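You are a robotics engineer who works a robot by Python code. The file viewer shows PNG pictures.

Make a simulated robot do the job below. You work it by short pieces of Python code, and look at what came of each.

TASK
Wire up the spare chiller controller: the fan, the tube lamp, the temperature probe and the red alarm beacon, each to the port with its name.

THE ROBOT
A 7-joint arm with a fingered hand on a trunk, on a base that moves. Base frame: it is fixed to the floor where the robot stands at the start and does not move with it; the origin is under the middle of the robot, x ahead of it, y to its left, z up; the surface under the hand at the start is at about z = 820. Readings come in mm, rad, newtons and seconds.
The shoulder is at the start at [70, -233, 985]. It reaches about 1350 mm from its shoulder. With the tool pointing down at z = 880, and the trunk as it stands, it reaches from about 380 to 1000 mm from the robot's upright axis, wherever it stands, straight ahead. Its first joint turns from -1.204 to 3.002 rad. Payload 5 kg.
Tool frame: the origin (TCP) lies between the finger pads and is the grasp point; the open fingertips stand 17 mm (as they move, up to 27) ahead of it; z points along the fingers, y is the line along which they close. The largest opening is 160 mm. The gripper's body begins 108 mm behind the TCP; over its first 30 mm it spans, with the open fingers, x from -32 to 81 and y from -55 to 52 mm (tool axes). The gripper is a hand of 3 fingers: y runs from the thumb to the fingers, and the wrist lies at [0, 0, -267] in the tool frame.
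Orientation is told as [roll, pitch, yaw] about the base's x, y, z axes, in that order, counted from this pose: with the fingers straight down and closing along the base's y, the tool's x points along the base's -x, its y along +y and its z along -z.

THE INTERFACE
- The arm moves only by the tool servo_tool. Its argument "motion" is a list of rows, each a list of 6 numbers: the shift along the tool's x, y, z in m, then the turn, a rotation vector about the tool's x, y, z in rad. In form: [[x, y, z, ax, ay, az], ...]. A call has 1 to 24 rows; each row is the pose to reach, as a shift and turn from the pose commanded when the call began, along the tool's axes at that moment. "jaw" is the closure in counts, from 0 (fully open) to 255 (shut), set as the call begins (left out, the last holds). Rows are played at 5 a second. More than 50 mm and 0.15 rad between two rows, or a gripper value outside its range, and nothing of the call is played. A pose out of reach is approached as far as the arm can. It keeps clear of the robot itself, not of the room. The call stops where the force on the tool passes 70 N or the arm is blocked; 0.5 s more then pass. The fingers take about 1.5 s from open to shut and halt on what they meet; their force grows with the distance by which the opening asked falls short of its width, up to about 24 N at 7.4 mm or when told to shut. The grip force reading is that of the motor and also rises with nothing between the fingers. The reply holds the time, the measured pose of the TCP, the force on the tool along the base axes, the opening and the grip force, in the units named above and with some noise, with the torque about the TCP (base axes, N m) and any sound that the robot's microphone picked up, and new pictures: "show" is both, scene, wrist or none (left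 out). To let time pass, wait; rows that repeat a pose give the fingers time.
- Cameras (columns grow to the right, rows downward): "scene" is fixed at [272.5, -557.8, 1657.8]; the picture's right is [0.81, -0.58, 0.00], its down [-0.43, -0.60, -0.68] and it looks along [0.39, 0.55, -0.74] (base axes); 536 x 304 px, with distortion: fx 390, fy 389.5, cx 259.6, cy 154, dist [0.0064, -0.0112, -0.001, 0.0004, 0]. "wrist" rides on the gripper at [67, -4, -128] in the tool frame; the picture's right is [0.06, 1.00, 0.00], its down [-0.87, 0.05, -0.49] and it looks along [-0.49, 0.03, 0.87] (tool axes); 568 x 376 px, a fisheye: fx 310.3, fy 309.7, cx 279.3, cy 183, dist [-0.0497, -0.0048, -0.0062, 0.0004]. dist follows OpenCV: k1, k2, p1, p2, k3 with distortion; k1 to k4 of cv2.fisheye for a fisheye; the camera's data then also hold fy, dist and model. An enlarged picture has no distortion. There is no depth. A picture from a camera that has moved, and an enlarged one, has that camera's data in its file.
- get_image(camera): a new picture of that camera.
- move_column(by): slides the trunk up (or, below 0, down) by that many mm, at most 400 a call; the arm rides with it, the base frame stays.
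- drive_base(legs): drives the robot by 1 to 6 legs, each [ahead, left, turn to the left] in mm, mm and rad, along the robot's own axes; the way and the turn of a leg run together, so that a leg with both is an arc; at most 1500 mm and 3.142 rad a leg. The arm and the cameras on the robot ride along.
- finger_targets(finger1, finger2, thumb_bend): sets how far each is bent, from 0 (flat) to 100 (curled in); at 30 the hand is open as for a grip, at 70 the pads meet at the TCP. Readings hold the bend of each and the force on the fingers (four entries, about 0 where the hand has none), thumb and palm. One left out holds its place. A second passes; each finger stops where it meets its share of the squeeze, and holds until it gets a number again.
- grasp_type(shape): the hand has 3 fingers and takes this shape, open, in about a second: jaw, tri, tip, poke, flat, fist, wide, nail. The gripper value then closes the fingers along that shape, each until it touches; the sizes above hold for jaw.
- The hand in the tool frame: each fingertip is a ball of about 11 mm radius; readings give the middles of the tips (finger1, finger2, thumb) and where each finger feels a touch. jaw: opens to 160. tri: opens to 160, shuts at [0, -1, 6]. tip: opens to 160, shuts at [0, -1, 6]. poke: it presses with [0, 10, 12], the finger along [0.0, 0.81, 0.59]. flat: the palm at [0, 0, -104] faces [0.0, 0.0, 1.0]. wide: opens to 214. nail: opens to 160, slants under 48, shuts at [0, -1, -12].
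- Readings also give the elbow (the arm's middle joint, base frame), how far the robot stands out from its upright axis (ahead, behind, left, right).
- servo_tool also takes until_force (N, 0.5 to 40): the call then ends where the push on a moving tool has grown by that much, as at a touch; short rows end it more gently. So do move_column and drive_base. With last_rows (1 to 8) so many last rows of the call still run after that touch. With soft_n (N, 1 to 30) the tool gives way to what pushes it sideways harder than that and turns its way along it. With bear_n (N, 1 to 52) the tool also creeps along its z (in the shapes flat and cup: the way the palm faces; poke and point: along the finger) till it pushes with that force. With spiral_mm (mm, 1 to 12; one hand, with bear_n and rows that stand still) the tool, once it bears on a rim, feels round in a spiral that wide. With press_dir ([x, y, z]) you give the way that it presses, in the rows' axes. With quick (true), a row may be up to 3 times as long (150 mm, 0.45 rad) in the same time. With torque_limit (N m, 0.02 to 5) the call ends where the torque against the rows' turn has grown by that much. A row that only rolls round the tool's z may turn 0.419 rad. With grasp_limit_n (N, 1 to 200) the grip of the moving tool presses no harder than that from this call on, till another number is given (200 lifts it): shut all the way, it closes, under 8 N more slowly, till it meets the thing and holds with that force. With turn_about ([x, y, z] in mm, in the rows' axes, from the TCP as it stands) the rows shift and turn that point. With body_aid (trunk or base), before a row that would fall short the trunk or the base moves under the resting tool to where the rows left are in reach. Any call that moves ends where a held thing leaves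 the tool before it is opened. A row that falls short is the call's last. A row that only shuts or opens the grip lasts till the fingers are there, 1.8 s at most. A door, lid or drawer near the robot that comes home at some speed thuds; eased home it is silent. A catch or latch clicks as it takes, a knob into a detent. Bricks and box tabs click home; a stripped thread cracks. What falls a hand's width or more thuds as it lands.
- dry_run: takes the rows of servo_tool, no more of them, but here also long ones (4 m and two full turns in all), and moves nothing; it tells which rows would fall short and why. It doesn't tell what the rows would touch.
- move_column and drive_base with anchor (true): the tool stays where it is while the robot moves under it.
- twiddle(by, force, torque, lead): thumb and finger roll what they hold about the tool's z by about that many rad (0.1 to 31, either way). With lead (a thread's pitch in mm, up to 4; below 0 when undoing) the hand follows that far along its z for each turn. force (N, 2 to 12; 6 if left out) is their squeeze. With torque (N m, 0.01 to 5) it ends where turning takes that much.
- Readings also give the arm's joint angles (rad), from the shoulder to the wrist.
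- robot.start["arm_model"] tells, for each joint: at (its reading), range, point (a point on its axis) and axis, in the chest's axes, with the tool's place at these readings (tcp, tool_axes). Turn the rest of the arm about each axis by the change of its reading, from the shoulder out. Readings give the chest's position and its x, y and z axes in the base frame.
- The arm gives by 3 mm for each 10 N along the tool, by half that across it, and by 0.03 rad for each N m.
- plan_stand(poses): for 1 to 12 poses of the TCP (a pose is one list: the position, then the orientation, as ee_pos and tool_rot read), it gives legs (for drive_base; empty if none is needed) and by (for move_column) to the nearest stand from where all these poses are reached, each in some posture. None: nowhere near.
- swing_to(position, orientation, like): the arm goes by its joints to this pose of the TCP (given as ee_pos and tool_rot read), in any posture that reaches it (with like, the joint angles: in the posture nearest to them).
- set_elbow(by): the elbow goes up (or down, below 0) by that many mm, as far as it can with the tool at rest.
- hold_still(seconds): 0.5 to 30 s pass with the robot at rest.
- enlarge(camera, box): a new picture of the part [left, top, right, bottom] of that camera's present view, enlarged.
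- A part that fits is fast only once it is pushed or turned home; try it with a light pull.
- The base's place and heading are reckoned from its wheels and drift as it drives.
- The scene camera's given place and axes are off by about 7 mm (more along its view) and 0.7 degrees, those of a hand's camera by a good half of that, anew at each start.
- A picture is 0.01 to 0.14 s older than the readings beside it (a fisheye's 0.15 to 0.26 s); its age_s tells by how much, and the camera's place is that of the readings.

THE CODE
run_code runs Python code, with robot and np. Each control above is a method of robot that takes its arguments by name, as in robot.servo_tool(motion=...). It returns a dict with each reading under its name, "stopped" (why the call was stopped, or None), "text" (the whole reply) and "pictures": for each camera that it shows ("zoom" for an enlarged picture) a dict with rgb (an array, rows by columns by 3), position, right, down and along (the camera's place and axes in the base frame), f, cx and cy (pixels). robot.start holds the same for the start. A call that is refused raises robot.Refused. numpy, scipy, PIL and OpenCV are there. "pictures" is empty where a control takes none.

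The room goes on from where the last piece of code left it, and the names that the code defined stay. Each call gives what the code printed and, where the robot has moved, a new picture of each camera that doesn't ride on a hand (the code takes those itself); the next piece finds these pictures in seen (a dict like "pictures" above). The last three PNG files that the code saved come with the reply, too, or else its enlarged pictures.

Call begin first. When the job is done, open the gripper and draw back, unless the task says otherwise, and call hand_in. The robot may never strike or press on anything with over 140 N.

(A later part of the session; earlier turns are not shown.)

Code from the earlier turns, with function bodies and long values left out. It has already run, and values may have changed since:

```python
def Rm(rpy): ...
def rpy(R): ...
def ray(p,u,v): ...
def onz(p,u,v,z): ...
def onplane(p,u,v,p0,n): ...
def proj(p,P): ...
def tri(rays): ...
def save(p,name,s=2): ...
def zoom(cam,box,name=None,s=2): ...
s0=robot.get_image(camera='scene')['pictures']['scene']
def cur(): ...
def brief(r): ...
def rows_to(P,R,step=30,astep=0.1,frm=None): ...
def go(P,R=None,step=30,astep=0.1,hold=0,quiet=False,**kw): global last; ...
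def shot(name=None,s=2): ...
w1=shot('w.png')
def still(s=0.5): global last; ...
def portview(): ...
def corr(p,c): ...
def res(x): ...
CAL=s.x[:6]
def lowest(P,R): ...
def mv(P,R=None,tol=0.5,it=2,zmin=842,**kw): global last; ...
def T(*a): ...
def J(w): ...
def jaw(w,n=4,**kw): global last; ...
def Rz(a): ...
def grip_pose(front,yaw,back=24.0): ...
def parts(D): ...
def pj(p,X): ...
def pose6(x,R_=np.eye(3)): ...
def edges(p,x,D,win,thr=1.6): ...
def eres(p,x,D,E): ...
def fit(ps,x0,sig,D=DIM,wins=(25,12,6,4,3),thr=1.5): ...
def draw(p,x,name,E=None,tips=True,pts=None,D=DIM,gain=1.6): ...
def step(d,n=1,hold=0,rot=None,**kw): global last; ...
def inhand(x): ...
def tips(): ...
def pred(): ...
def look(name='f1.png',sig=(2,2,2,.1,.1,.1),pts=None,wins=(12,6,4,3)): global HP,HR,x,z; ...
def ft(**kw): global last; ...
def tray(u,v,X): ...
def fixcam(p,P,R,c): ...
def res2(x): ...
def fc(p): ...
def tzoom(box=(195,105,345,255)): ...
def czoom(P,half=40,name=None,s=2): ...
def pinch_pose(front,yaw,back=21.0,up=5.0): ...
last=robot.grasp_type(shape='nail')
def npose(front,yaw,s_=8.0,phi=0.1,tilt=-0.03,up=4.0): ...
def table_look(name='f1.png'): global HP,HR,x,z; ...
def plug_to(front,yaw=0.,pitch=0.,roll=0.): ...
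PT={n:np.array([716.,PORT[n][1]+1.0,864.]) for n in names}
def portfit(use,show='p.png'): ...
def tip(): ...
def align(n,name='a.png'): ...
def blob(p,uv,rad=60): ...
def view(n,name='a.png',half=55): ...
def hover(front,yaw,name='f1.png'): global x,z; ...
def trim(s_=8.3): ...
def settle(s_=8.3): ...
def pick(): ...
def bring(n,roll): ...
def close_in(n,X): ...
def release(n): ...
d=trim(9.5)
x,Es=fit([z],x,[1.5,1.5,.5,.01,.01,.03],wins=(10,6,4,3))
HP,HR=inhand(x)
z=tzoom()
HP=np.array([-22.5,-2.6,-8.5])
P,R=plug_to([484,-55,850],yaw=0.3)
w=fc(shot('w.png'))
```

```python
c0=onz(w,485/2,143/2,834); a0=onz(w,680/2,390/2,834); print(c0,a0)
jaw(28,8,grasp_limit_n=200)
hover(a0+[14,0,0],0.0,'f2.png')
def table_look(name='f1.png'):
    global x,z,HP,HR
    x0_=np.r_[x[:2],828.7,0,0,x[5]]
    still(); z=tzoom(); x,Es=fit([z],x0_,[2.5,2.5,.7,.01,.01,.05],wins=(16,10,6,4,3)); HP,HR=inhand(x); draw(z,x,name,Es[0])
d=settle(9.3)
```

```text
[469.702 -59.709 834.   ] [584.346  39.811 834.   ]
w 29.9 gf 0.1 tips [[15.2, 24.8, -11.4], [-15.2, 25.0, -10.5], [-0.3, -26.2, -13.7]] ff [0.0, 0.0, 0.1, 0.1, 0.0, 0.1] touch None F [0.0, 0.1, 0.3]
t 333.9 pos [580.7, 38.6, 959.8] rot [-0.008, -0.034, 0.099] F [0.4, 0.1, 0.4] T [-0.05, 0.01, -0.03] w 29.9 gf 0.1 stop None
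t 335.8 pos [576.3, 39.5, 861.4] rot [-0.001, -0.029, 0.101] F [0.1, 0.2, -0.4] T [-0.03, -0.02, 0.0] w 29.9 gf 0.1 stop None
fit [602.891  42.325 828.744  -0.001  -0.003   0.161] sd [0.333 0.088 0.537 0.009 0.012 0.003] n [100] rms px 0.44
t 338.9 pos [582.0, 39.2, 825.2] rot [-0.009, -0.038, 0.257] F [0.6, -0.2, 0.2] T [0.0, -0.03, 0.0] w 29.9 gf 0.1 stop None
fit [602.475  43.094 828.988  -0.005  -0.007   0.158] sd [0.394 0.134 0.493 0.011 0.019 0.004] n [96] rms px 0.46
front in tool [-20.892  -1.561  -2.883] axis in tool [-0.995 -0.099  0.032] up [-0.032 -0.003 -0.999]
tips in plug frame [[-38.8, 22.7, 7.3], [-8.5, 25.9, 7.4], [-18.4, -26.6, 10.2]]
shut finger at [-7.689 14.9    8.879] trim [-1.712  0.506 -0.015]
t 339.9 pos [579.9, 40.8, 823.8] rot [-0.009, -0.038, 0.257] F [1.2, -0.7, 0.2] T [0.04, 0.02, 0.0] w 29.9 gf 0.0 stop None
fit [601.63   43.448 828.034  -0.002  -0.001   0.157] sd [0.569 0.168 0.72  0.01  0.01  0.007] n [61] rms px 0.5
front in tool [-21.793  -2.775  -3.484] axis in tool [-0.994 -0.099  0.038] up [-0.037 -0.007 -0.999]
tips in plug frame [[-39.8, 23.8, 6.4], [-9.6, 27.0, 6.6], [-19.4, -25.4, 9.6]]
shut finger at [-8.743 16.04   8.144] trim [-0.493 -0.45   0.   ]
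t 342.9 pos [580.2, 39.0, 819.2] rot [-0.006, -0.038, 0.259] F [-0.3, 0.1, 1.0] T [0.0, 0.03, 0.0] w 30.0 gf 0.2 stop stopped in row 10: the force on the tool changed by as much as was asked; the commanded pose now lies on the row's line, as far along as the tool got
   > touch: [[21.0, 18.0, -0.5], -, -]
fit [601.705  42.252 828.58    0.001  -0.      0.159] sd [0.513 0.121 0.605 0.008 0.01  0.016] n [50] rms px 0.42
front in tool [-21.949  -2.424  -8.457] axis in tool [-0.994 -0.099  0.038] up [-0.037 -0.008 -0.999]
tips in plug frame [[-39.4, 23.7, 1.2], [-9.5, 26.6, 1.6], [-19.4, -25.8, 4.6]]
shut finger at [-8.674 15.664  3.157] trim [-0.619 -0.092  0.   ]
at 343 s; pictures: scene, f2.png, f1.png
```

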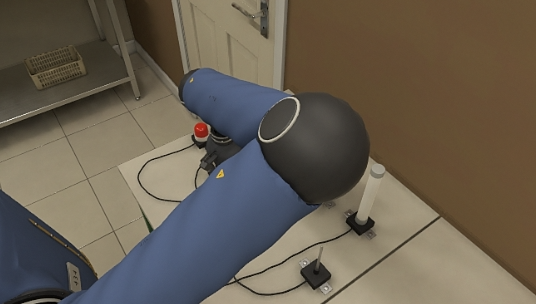

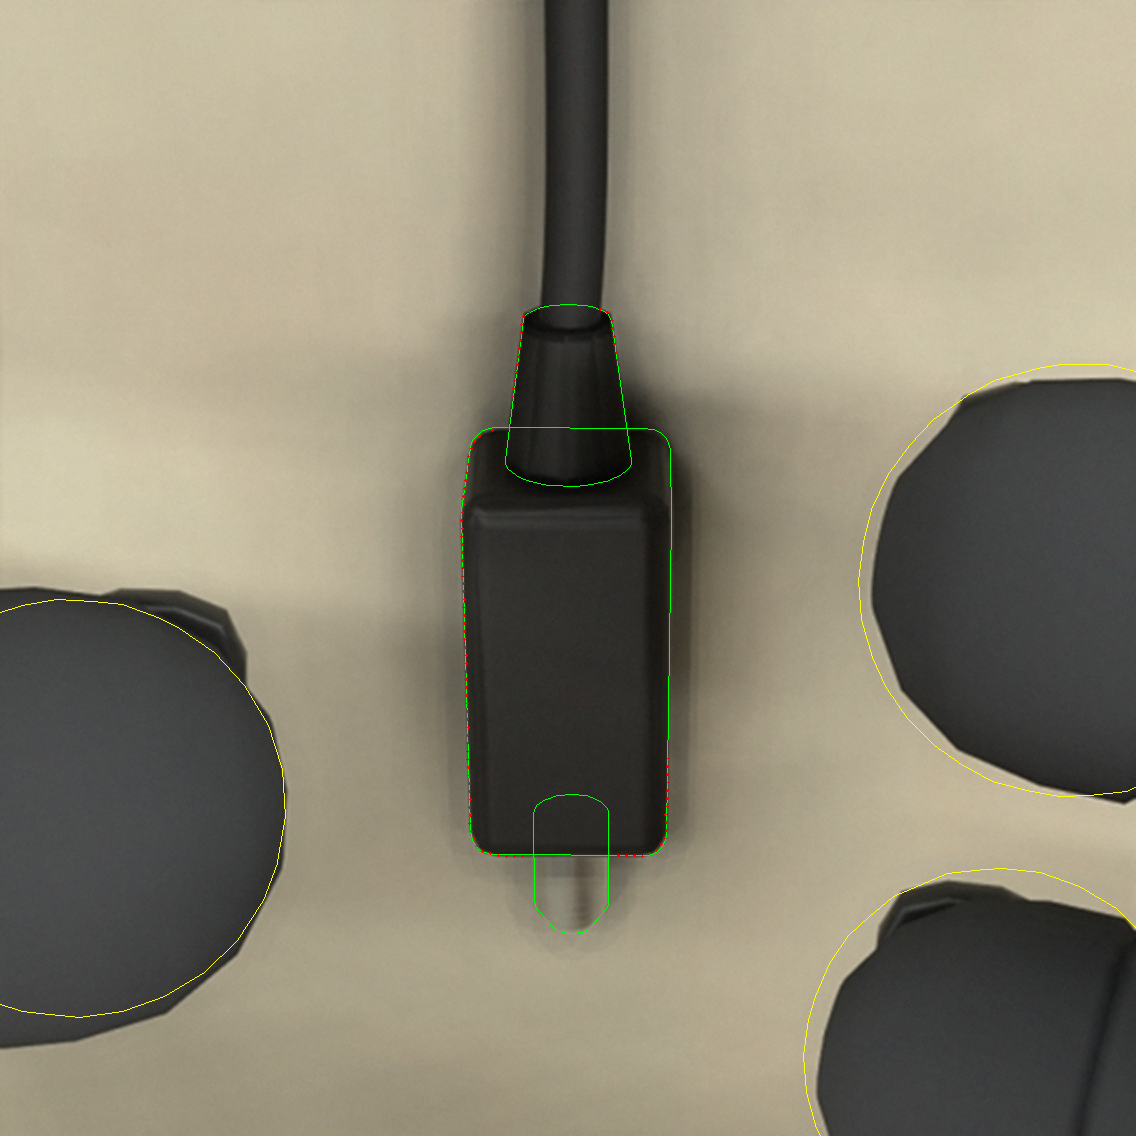

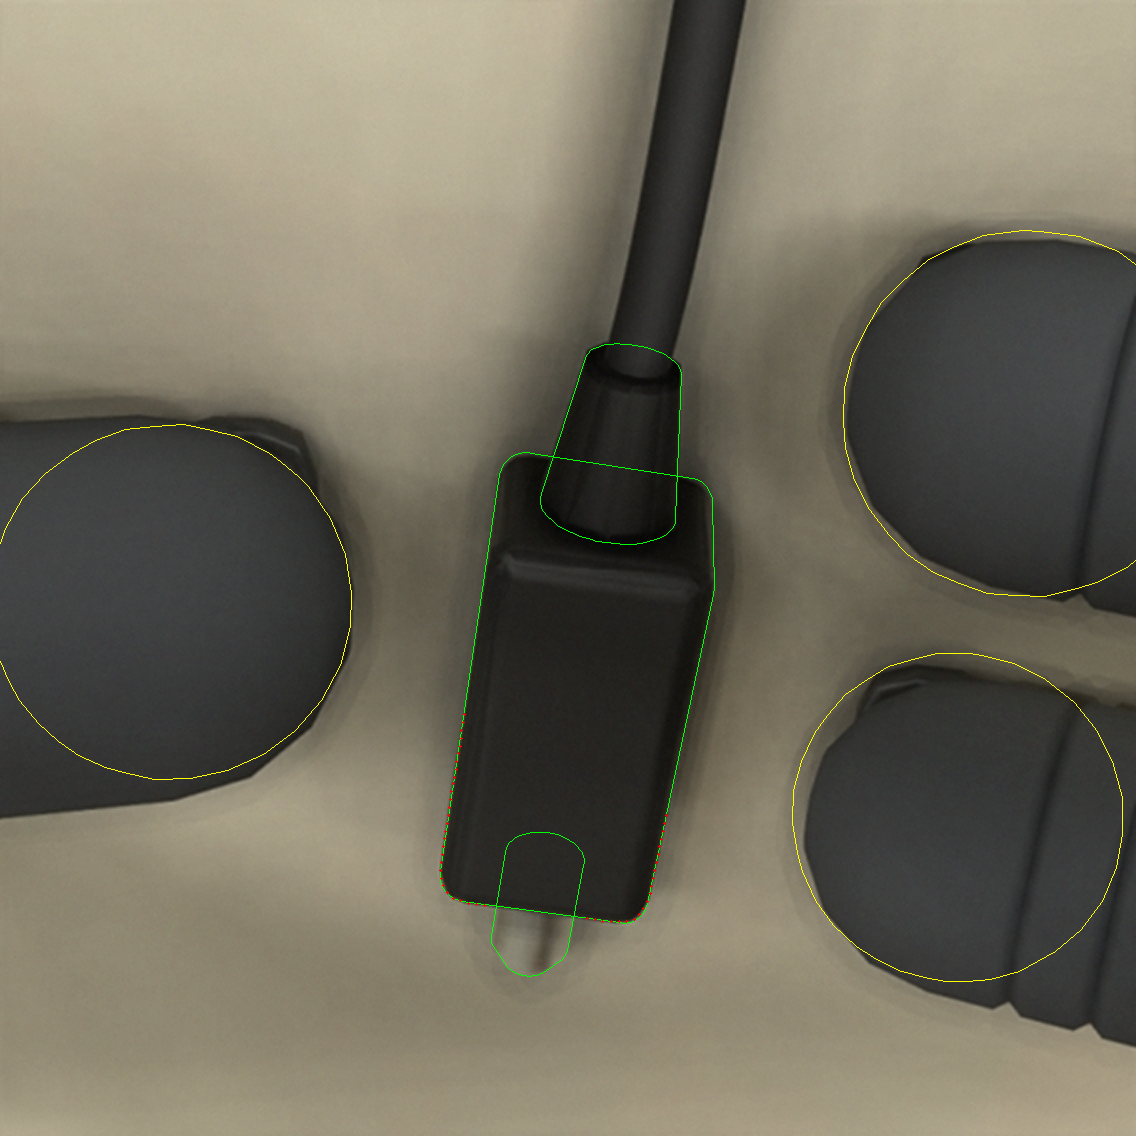

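```python
pick()
print('lamp base',onz(s0,361,221,845),onz(corr(w1,CAL),343/2,470/2,845))
b=onz(s0,361,221,845); o,dd=ray(s0,378,170); print('lamp top',tri([(o,dd),(b,np.array([0,0,1.]))]))
```

```text
w 7.3 gf 4.0 tips [[15.4, 12.3, -11.5], [-15.0, 13.1, -11.3], [-0.1, -18.2, -13.3]] ff [1.6, 3.2, 0.0, 0.1, 5.5, 0.1] touch [[15.4, 4.3, -9.2], [-14.3, 3.4, -11.7], [-1.2, -8.3, -12.9]] F [1.1, 0.4, 0.5]
t 346.1 pos [580.2, 38.9, 819.0] rot [-0.007, -0.037, 0.259] F [1.1, 0.4, 0.5] T [-0.03, 0.02, -0.01] w 7.3 gf 4.0 stop None
t 347.0 pos [580.4, 40.2, 831.4] rot [-0.007, -0.039, 0.259] F [0.2, 0.2, 0.0] T [0.01, -0.02, -0.02] w 7.2 gf 5.2 stop None
   > touch: [[16.0, 4.3, -8.7], [-14.1, 3.5, -11.9], [-1.8, -7.4, -12.5]]
w 5.3 gf 16.1 tips [[14.9, 10.9, -11.9], [-15.0, 13.1, -11.3], [0.0, -17.6, -13.4]] ff [5.5, 7.9, 0.0, 0.0, 14.5, 0.0] touch [[14.6, 3.2, -9.2], [-14.2, 5.8, -12.3], [-1.4, -8.1, -10.5]] F [-0.2, 0.5, -0.3]
t 350.0 pos [580.2, 38.2, 876.7] rot [-0.007, -0.037, 0.259] F [-0.4, -0.1, -0.1] T [0.0, 0.03, 0.01] w 5.3 gf 16.0 stop None
   > touch: [[15.5, 3.2, -9.2], [-13.8, 5.8, -12.2], [-2.0, -8.9, -10.4]]
fit [602.094  40.124 886.584  -0.064  -0.02    0.166] sd [0.528 0.119 0.493 0.014 0.036 0.004] n [73] rms px 0.56
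front in tool [-22.133  -3.74   -9.145] axis in tool [-0.996 -0.093  0.017] up [-0.023  0.059 -0.998]
tips in plug frame [[-38.3, 11.0, 2.8], [-8.7, 16.0, 3.0], [-20.8, -16.1, 2.9]]
w 5.3 gf 16.1 ff [5.5, 8.1, 0.0, 0.0, 14.5, 0.0] tips [[14.9, 10.9, -11.9], [-15.0, 13.1, -11.3], [0.0, -17.6, -13.4]]
lamp base [ 779.279 -273.039  845.   ] [ 771.599 -260.024  845.   ]
lamp top (array([ 778.937, -272.434, 1037.208]), [0.69, 0.69])
at 351 s; pictures: scene, f1.png
```

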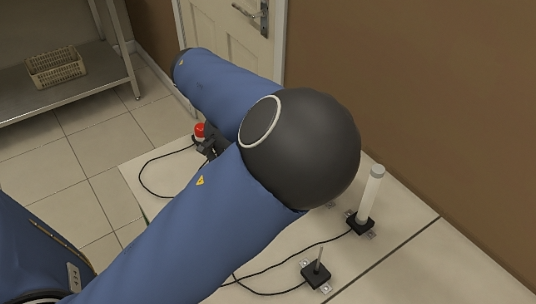

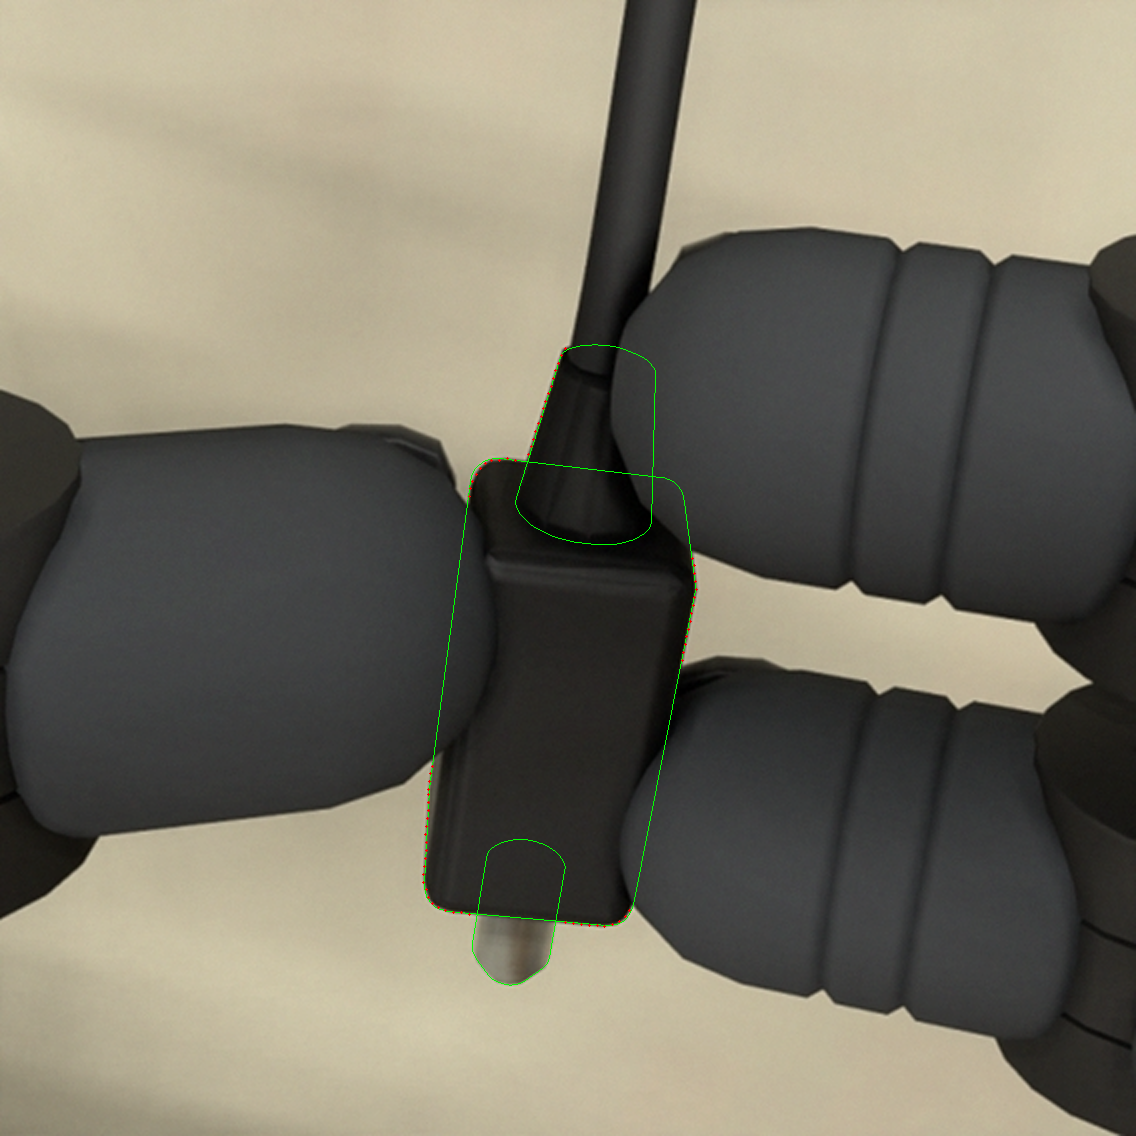

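```python
p=pred()[:3]
P,R=plug_to([p[0],p[1],915]); mv(P,R,step=15,zmin=860,it=0)
P,R=plug_to([630,-60,915]); mv(P,R,step=10,zmin=860,it=0,until_force=4)
P,R=plug_to(PT['ALARM']+[-55,0,46],roll=0.2); mv(P,R,step=10,astep=0.05,zmin=860,it=0,until_force=4); tips()
shot('w.png');
```

```text
t 351.5 pos [578.1, 41.6, 905.2] rot [0.004, -0.022, 0.101] F [0.2, -0.2, -0.3] T [-0.01, -0.01, -0.01] w 5.3 gf 16.1 stop None
t 356.2 pos [610.4, -56.3, 904.7] rot [-0.005, -0.019, 0.094] F [0.1, 0.4, 0.5] T [0.02, 0.02, -0.02] w 5.3 gf 15.9 stop None
t 359.8 pos [638.5, -122.2, 903.4] rot [0.194, -0.041, 0.086] F [1.1, 0.8, 0.1] T [0.01, -0.03, 0.03] w 5.2 gf 15.5 stop None
w 5.2 gf 15.5 ff [5.3, 8.2, 0.0, 0.0, 14.5, 0.0] tips [[14.9, 10.9, -11.9], [-15.0, 13.1, -11.3], [0.0, -17.6, -13.4]]
at 360 s; pictures: scene, w.png
```

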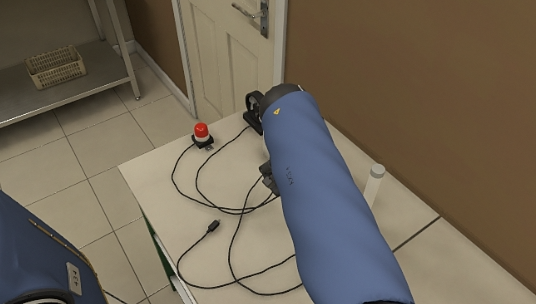

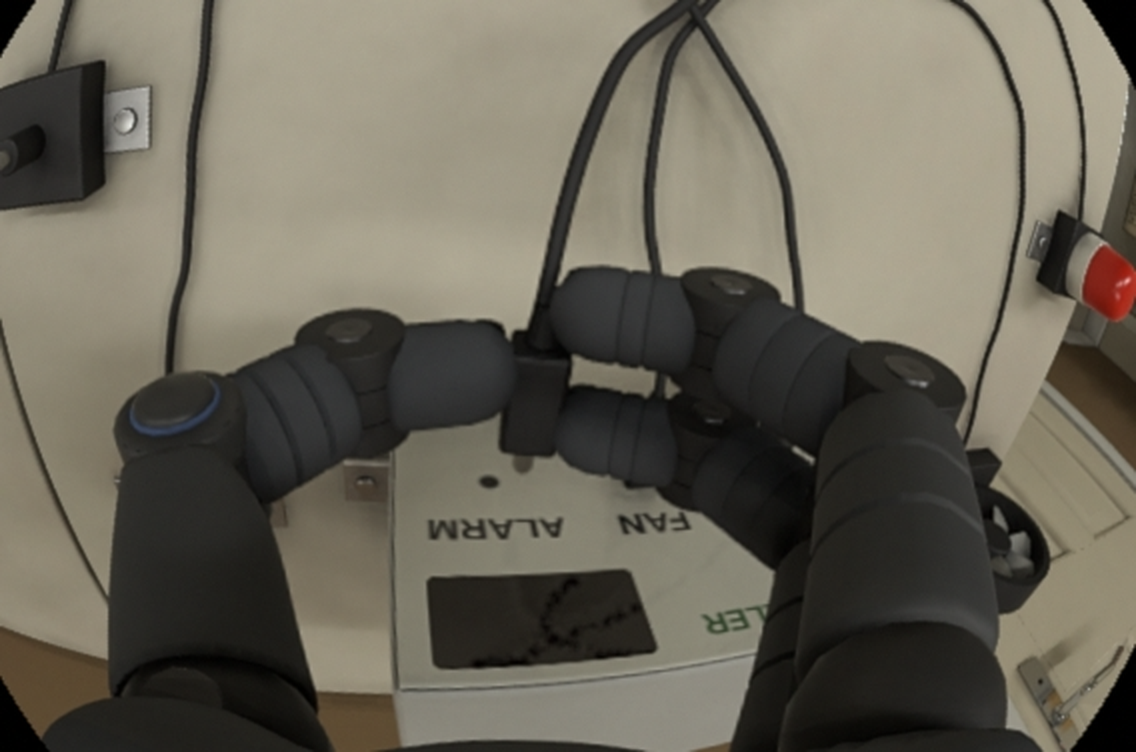

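```python
XF=715.6
P,R=plug_to(PT['ALARM']+[-32,0,0],roll=0.2); mv(P,R,step=8,zmin=840,it=1)
X=align('ALARM','a2.png'); X=close_in('ALARM',X)
zoom('scene',[250,130,420,250],'z1.png');
```

```text
t 362.3 pos [661.7, -119.5, 856.7] rot [0.198, -0.036, 0.086] F [-0.8, 0.4, -0.4] T [0.0, -0.01, -0.02] w 5.2 gf 16.2 stop None
port [ 715.6   -124.18   867.563] tip [ 693.112 -123.088  865.727] diff [22.488 -1.091  1.836] F [-0.15, 0.28, -0.15]
t 365.0 pos [677.7, -121.8, 858.2] rot [0.197, -0.036, 0.087] F [-0.6, 0.5, -0.8] T [-0.02, 0.01, 0.03] w 5.2 gf 16.0 stop None
   > touch: [[14.2, 2.3, -9.0], [-13.7, 5.1, -11.6], [-2.5, -7.3, -11.1]]
port [ 715.6   -124.366  867.023] tip [ 709.214 -125.349  867.233] diff [ 6.386  0.983 -0.21 ] F [-0.1, 0.14, -0.16]
t 366.2 pos [677.7, -122.0, 859.4] rot [0.197, -0.036, 0.087] F [-0.9, -0.5, -0.7] T [-0.02, -0.01, -0.01] w 5.2 gf 15.7 stop None
   > touch: [[15.5, 2.8, -9.0], [-14.5, 5.3, -11.5], [-1.9, -7.7, -11.7]]
port [ 715.6   -125.006  866.783] tip [ 709.211 -125.68   868.433] diff [ 6.389  0.674 -1.65 ] F [0.08, 0.45, -0.09]
t 367.6 pos [678.5, -120.9, 858.2] rot [0.197, -0.036, 0.086] F [-0.3, 0.1, -0.5] T [0.0, -0.02, 0.0] w 5.2 gf 16.3 stop None
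   > touch: [[15.7, 3.5, -9.6], [-14.1, 5.4, -12.0], [-1.6, -8.4, -10.9]]
port [ 715.6   -124.307  867.711] tip [ 710.011 -124.48   867.233] diff [5.589 0.174 0.478] F [-0.25, -0.33, -0.07]
at 368 s; pictures: scene, a2.png, a.png, z1.png
```

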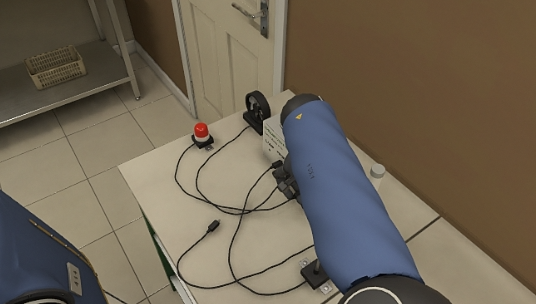

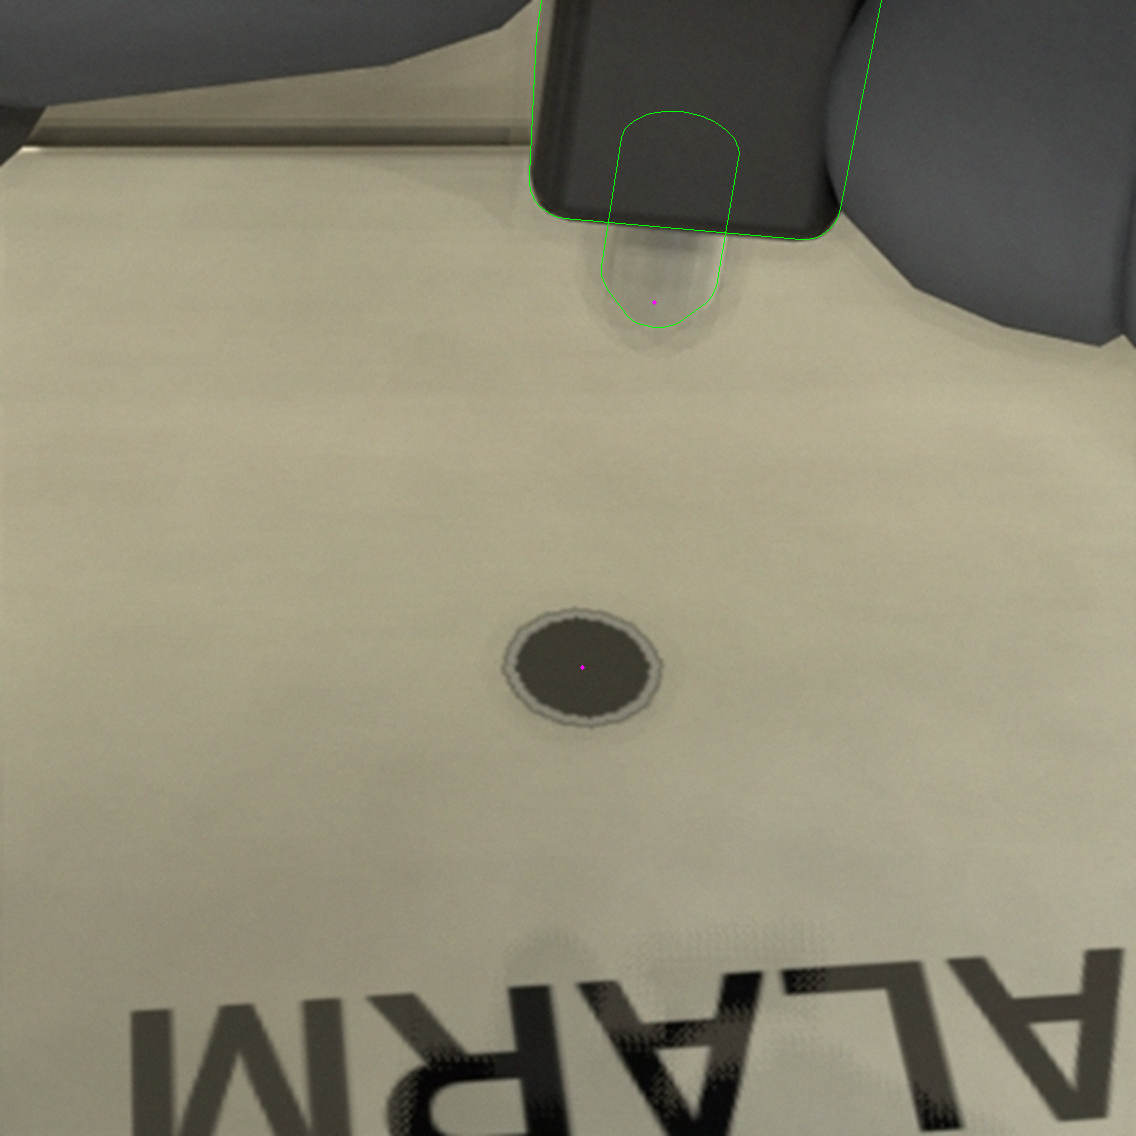

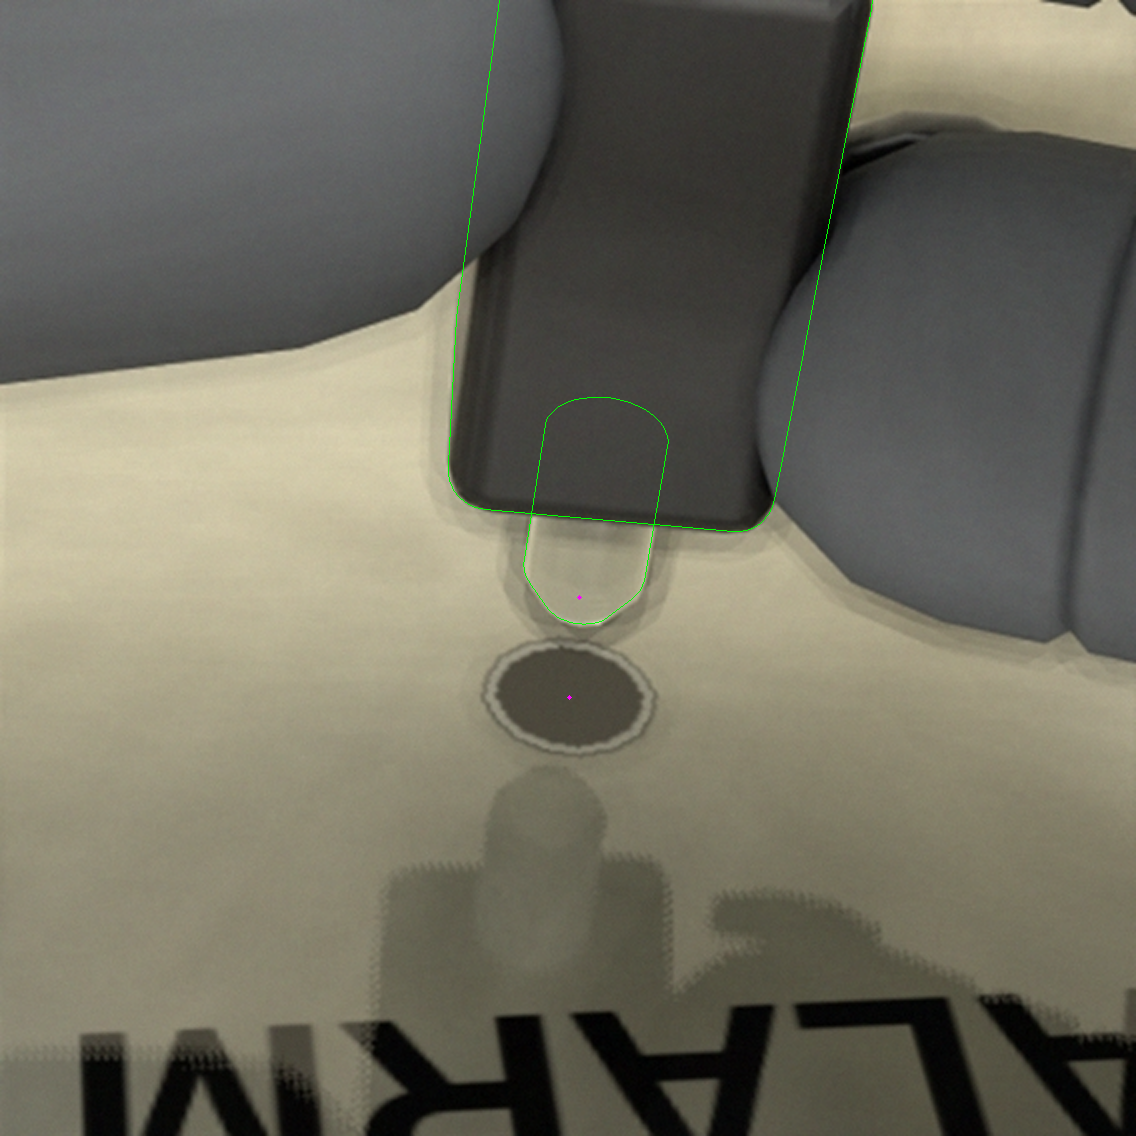

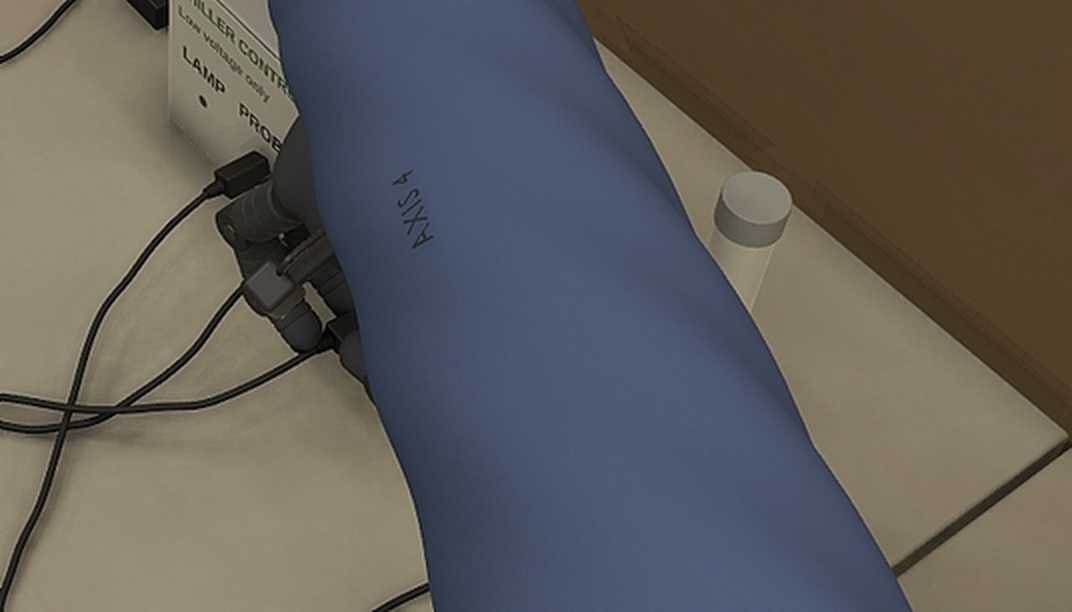

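```python
step([16,0,0.1],n=16,until_force=6)
view('ALARM','a2.png');
if tip()[0]>718:
    step([13,0,0],n=17,until_force=16); view('ALARM')
```

```text
t 371.4 pos [689.4, -120.1, 856.0] rot [0.197, -0.036, 0.086] F [0.6, -1.3, -0.3] T [0.01, -0.02, -0.03] w 5.2 gf 16.1 stop stopped in row 14: the force on the tool changed by as much as was asked; the commanded pose now lies on the row's line, as far along as the tool got
   > touch: [[14.8, 3.4, -8.2], [-14.1, 4.2, -11.4], [-1.2, -8.8, -11.2]]
front [ 711.611 -123.664  865.028] F [0.78, -0.54, -0.02] T [-0.01, 0.03, 0.01]
w 5.2 gf 16.0 ff [5.1, 8.2, 0.0, 0.0, 15.6, 0.1] tips [[14.9, 10.9, -11.9], [-15.1, 11.9, -11.9], [0.0, -17.6, -13.4]]
touch [[15.1, 3.1, -8.1], [-14.4, 3.7, -10.9], [-2.4, -8.0, -11.2]]
t 375.5 pos [693.9, -119.9, 856.9] rot [0.197, -0.036, 0.089] F [-2.6, -0.2, 0.8] T [0.01, -0.03, 0.02] w 5.3 gf 16.0 stop stopped in row 15: the force on the tool changed by as much as was asked; the commanded pose now lies on the row's line, as far along as the tool got
   > touch: [[15.0, 3.5, -8.4], [-15.8, 6.8, -11.7], [-1.9, -7.8, -11.1]]
   > heard: snap
front [ 716.021 -123.397  865.928] F [-3.25, 0.05, 1.09] T [-0.03, 0.0, 0.05]
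w 5.3 gf 16.5 ff [5.3, 10.8, 0.1, 0.0, 15.3, 0.0] tips [[14.9, 10.9, -11.9], [-15.1, 11.9, -11.9], [0.0, -17.6, -13.4]]
touch [[14.9, 2.8, -8.7], [-16.0, 5.6, -12.0], [-2.4, -7.6, -11.0]]
at 376 s; pictures: scene, a2.png, a.png
```

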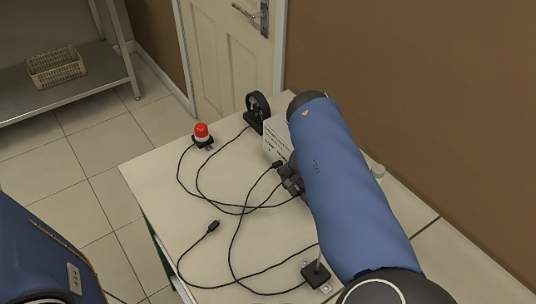

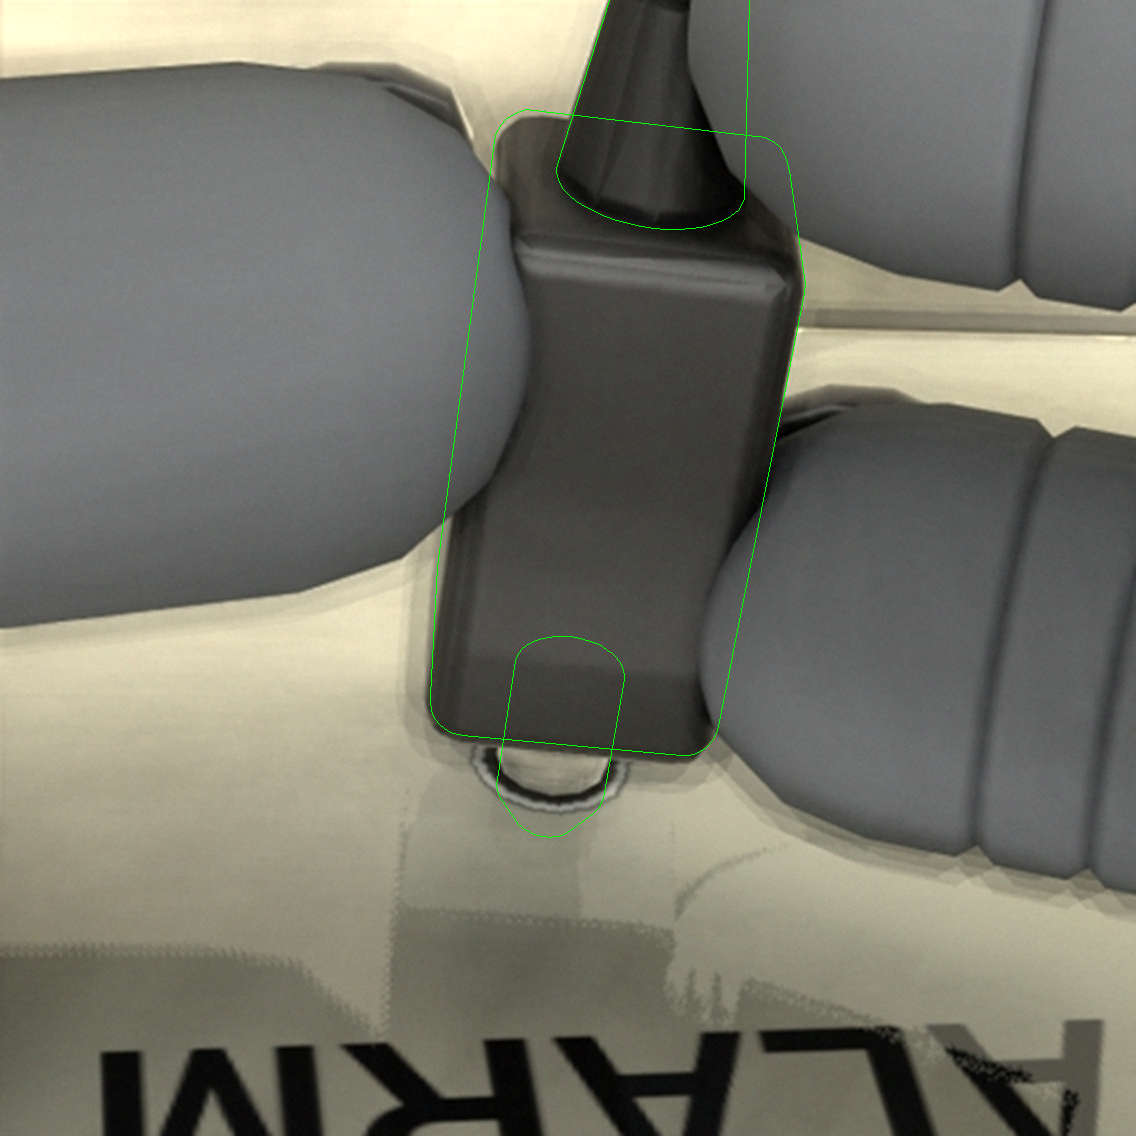

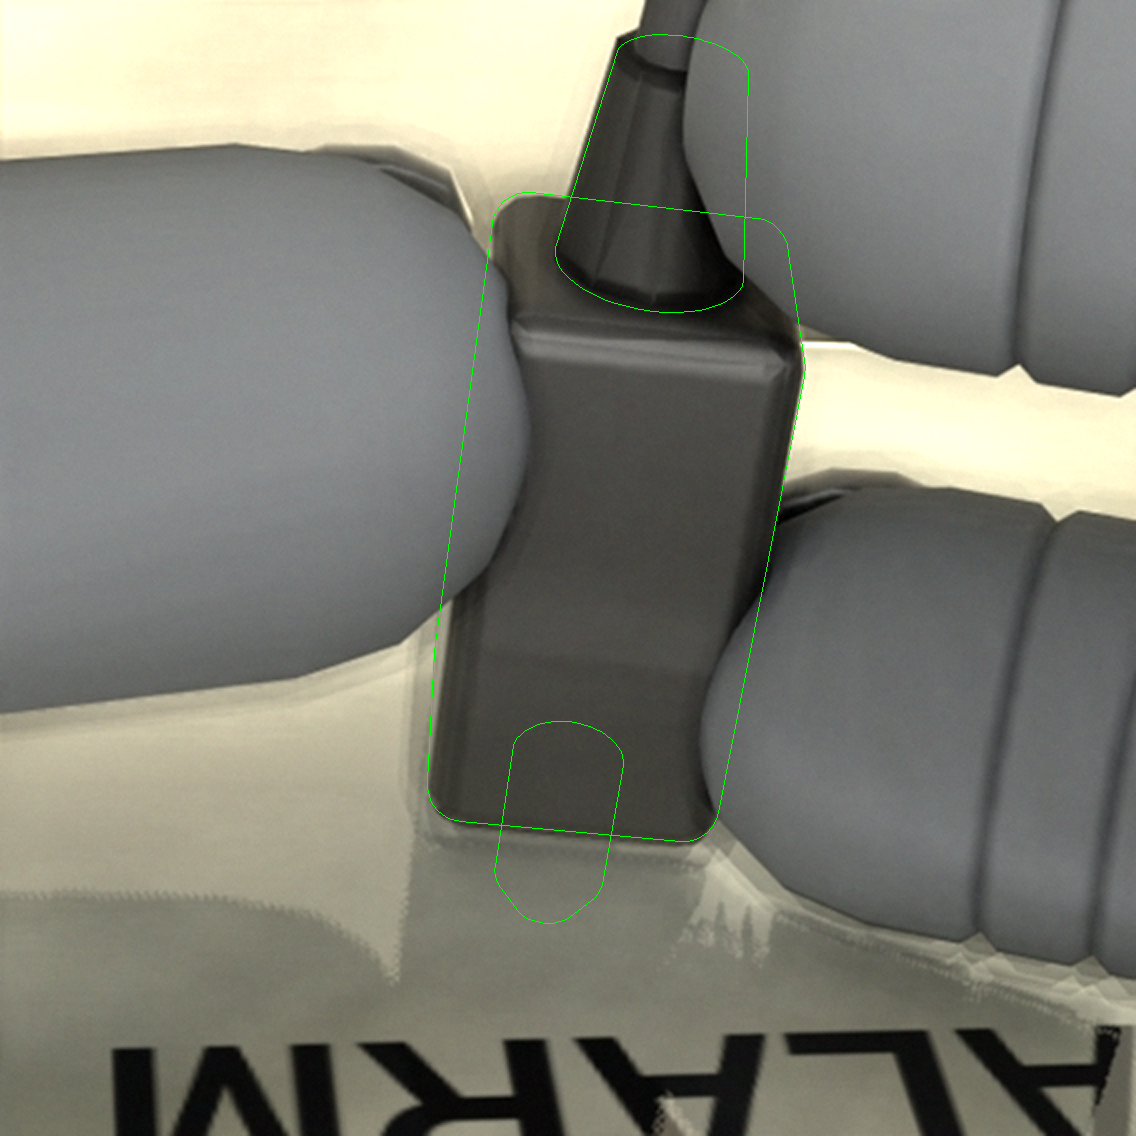

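```python
step([10,0,0],n=14,until_force=17)
release('ALARM')
mv([520,-70,930],Rm([0,0,0.2]),step=20,it=0)
jaw(28,6,grasp_limit_n=200)
hover(c0+[13,4,0],0.3,'f2.png'); shot('w.png');
```

```text
t 378.6 pos [694.0, -120.3, 856.8] rot [0.197, -0.038, 0.094] F [-4.6, 0.6, 1.0] T [-0.01, -0.03, 0.01] w 5.4 gf 16.1 stop stopped in row 10: the force on the tool changed by as much as was asked; the commanded pose now lies on the row's line, as far along as the tool got
   > touch: [[14.8, 2.6, -8.7], [-15.3, 6.0, -12.0], [-1.9, -7.7, -11.1]]
w 23.6 gf 0.0 tips [[15.0, 22.1, -10.6], [-15.4, 23.4, -11.5], [0.4, -22.8, -12.9]] ff [0.0, 0.3, 0.1, 0.0, 0.0, 0.0] touch None F [-0.9, 0.6, -0.1]
t 381.1 pos [694.6, -120.5, 856.2] rot [0.198, -0.036, 0.093] F [-0.9, 0.6, -0.1] T [-0.03, 0.01, -0.02] w 23.6 gf 0.0 stop None
t 382.1 pos [686.5, -119.6, 857.1] rot [0.198, -0.036, 0.091] F [0.1, 0.1, 1.0] T [0.03, -0.04, 0.0] w 23.3 gf 0.0 stop None
t 384.4 pos [678.9, -128.8, 900.3] rot [0.199, -0.039, 0.083] F [0.0, 0.4, 0.3] T [-0.02, 0.0, 0.01] w 23.3 gf 0.1 stop None
t 386.9 pos [520.2, -69.7, 931.1] rot [0.0, 0.001, 0.204] F [-0.1, 0.0, -0.3] T [-0.02, 0.03, -0.02] w 23.3 gf 0.1 stop None
w 26.4 gf 0.0 tips [[15.0, 23.3, -11.3], [-15.9, 23.4, -11.8], [0.6, -25.8, -13.2]] ff [0.1, 0.0, 0.1, 0.0, 0.0, 0.1] touch None F [1.0, -1.4, -0.6]
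t 389.7 pos [463.4, -62.6, 930.0] rot [-0.004, -0.036, 0.403] F [-0.9, -0.5, 0.8] T [0.01, 0.04, 0.0] w 26.4 gf 0.0 stop None
t 391.2 pos [461.7, -63.3, 857.2] rot [-0.003, -0.026, 0.396] F [0.0, -0.5, 0.6] T [-0.02, -0.01, -0.03] w 26.4 gf 0.0 stop None
fit [484.567 -56.045 827.923   0.     -0.005   0.305] sd [0.272 0.115 0.507 0.006 0.015 0.003] n [148] rms px 0.5
at 392 s; pictures: scene, a2.png, f2.png, w.png
```

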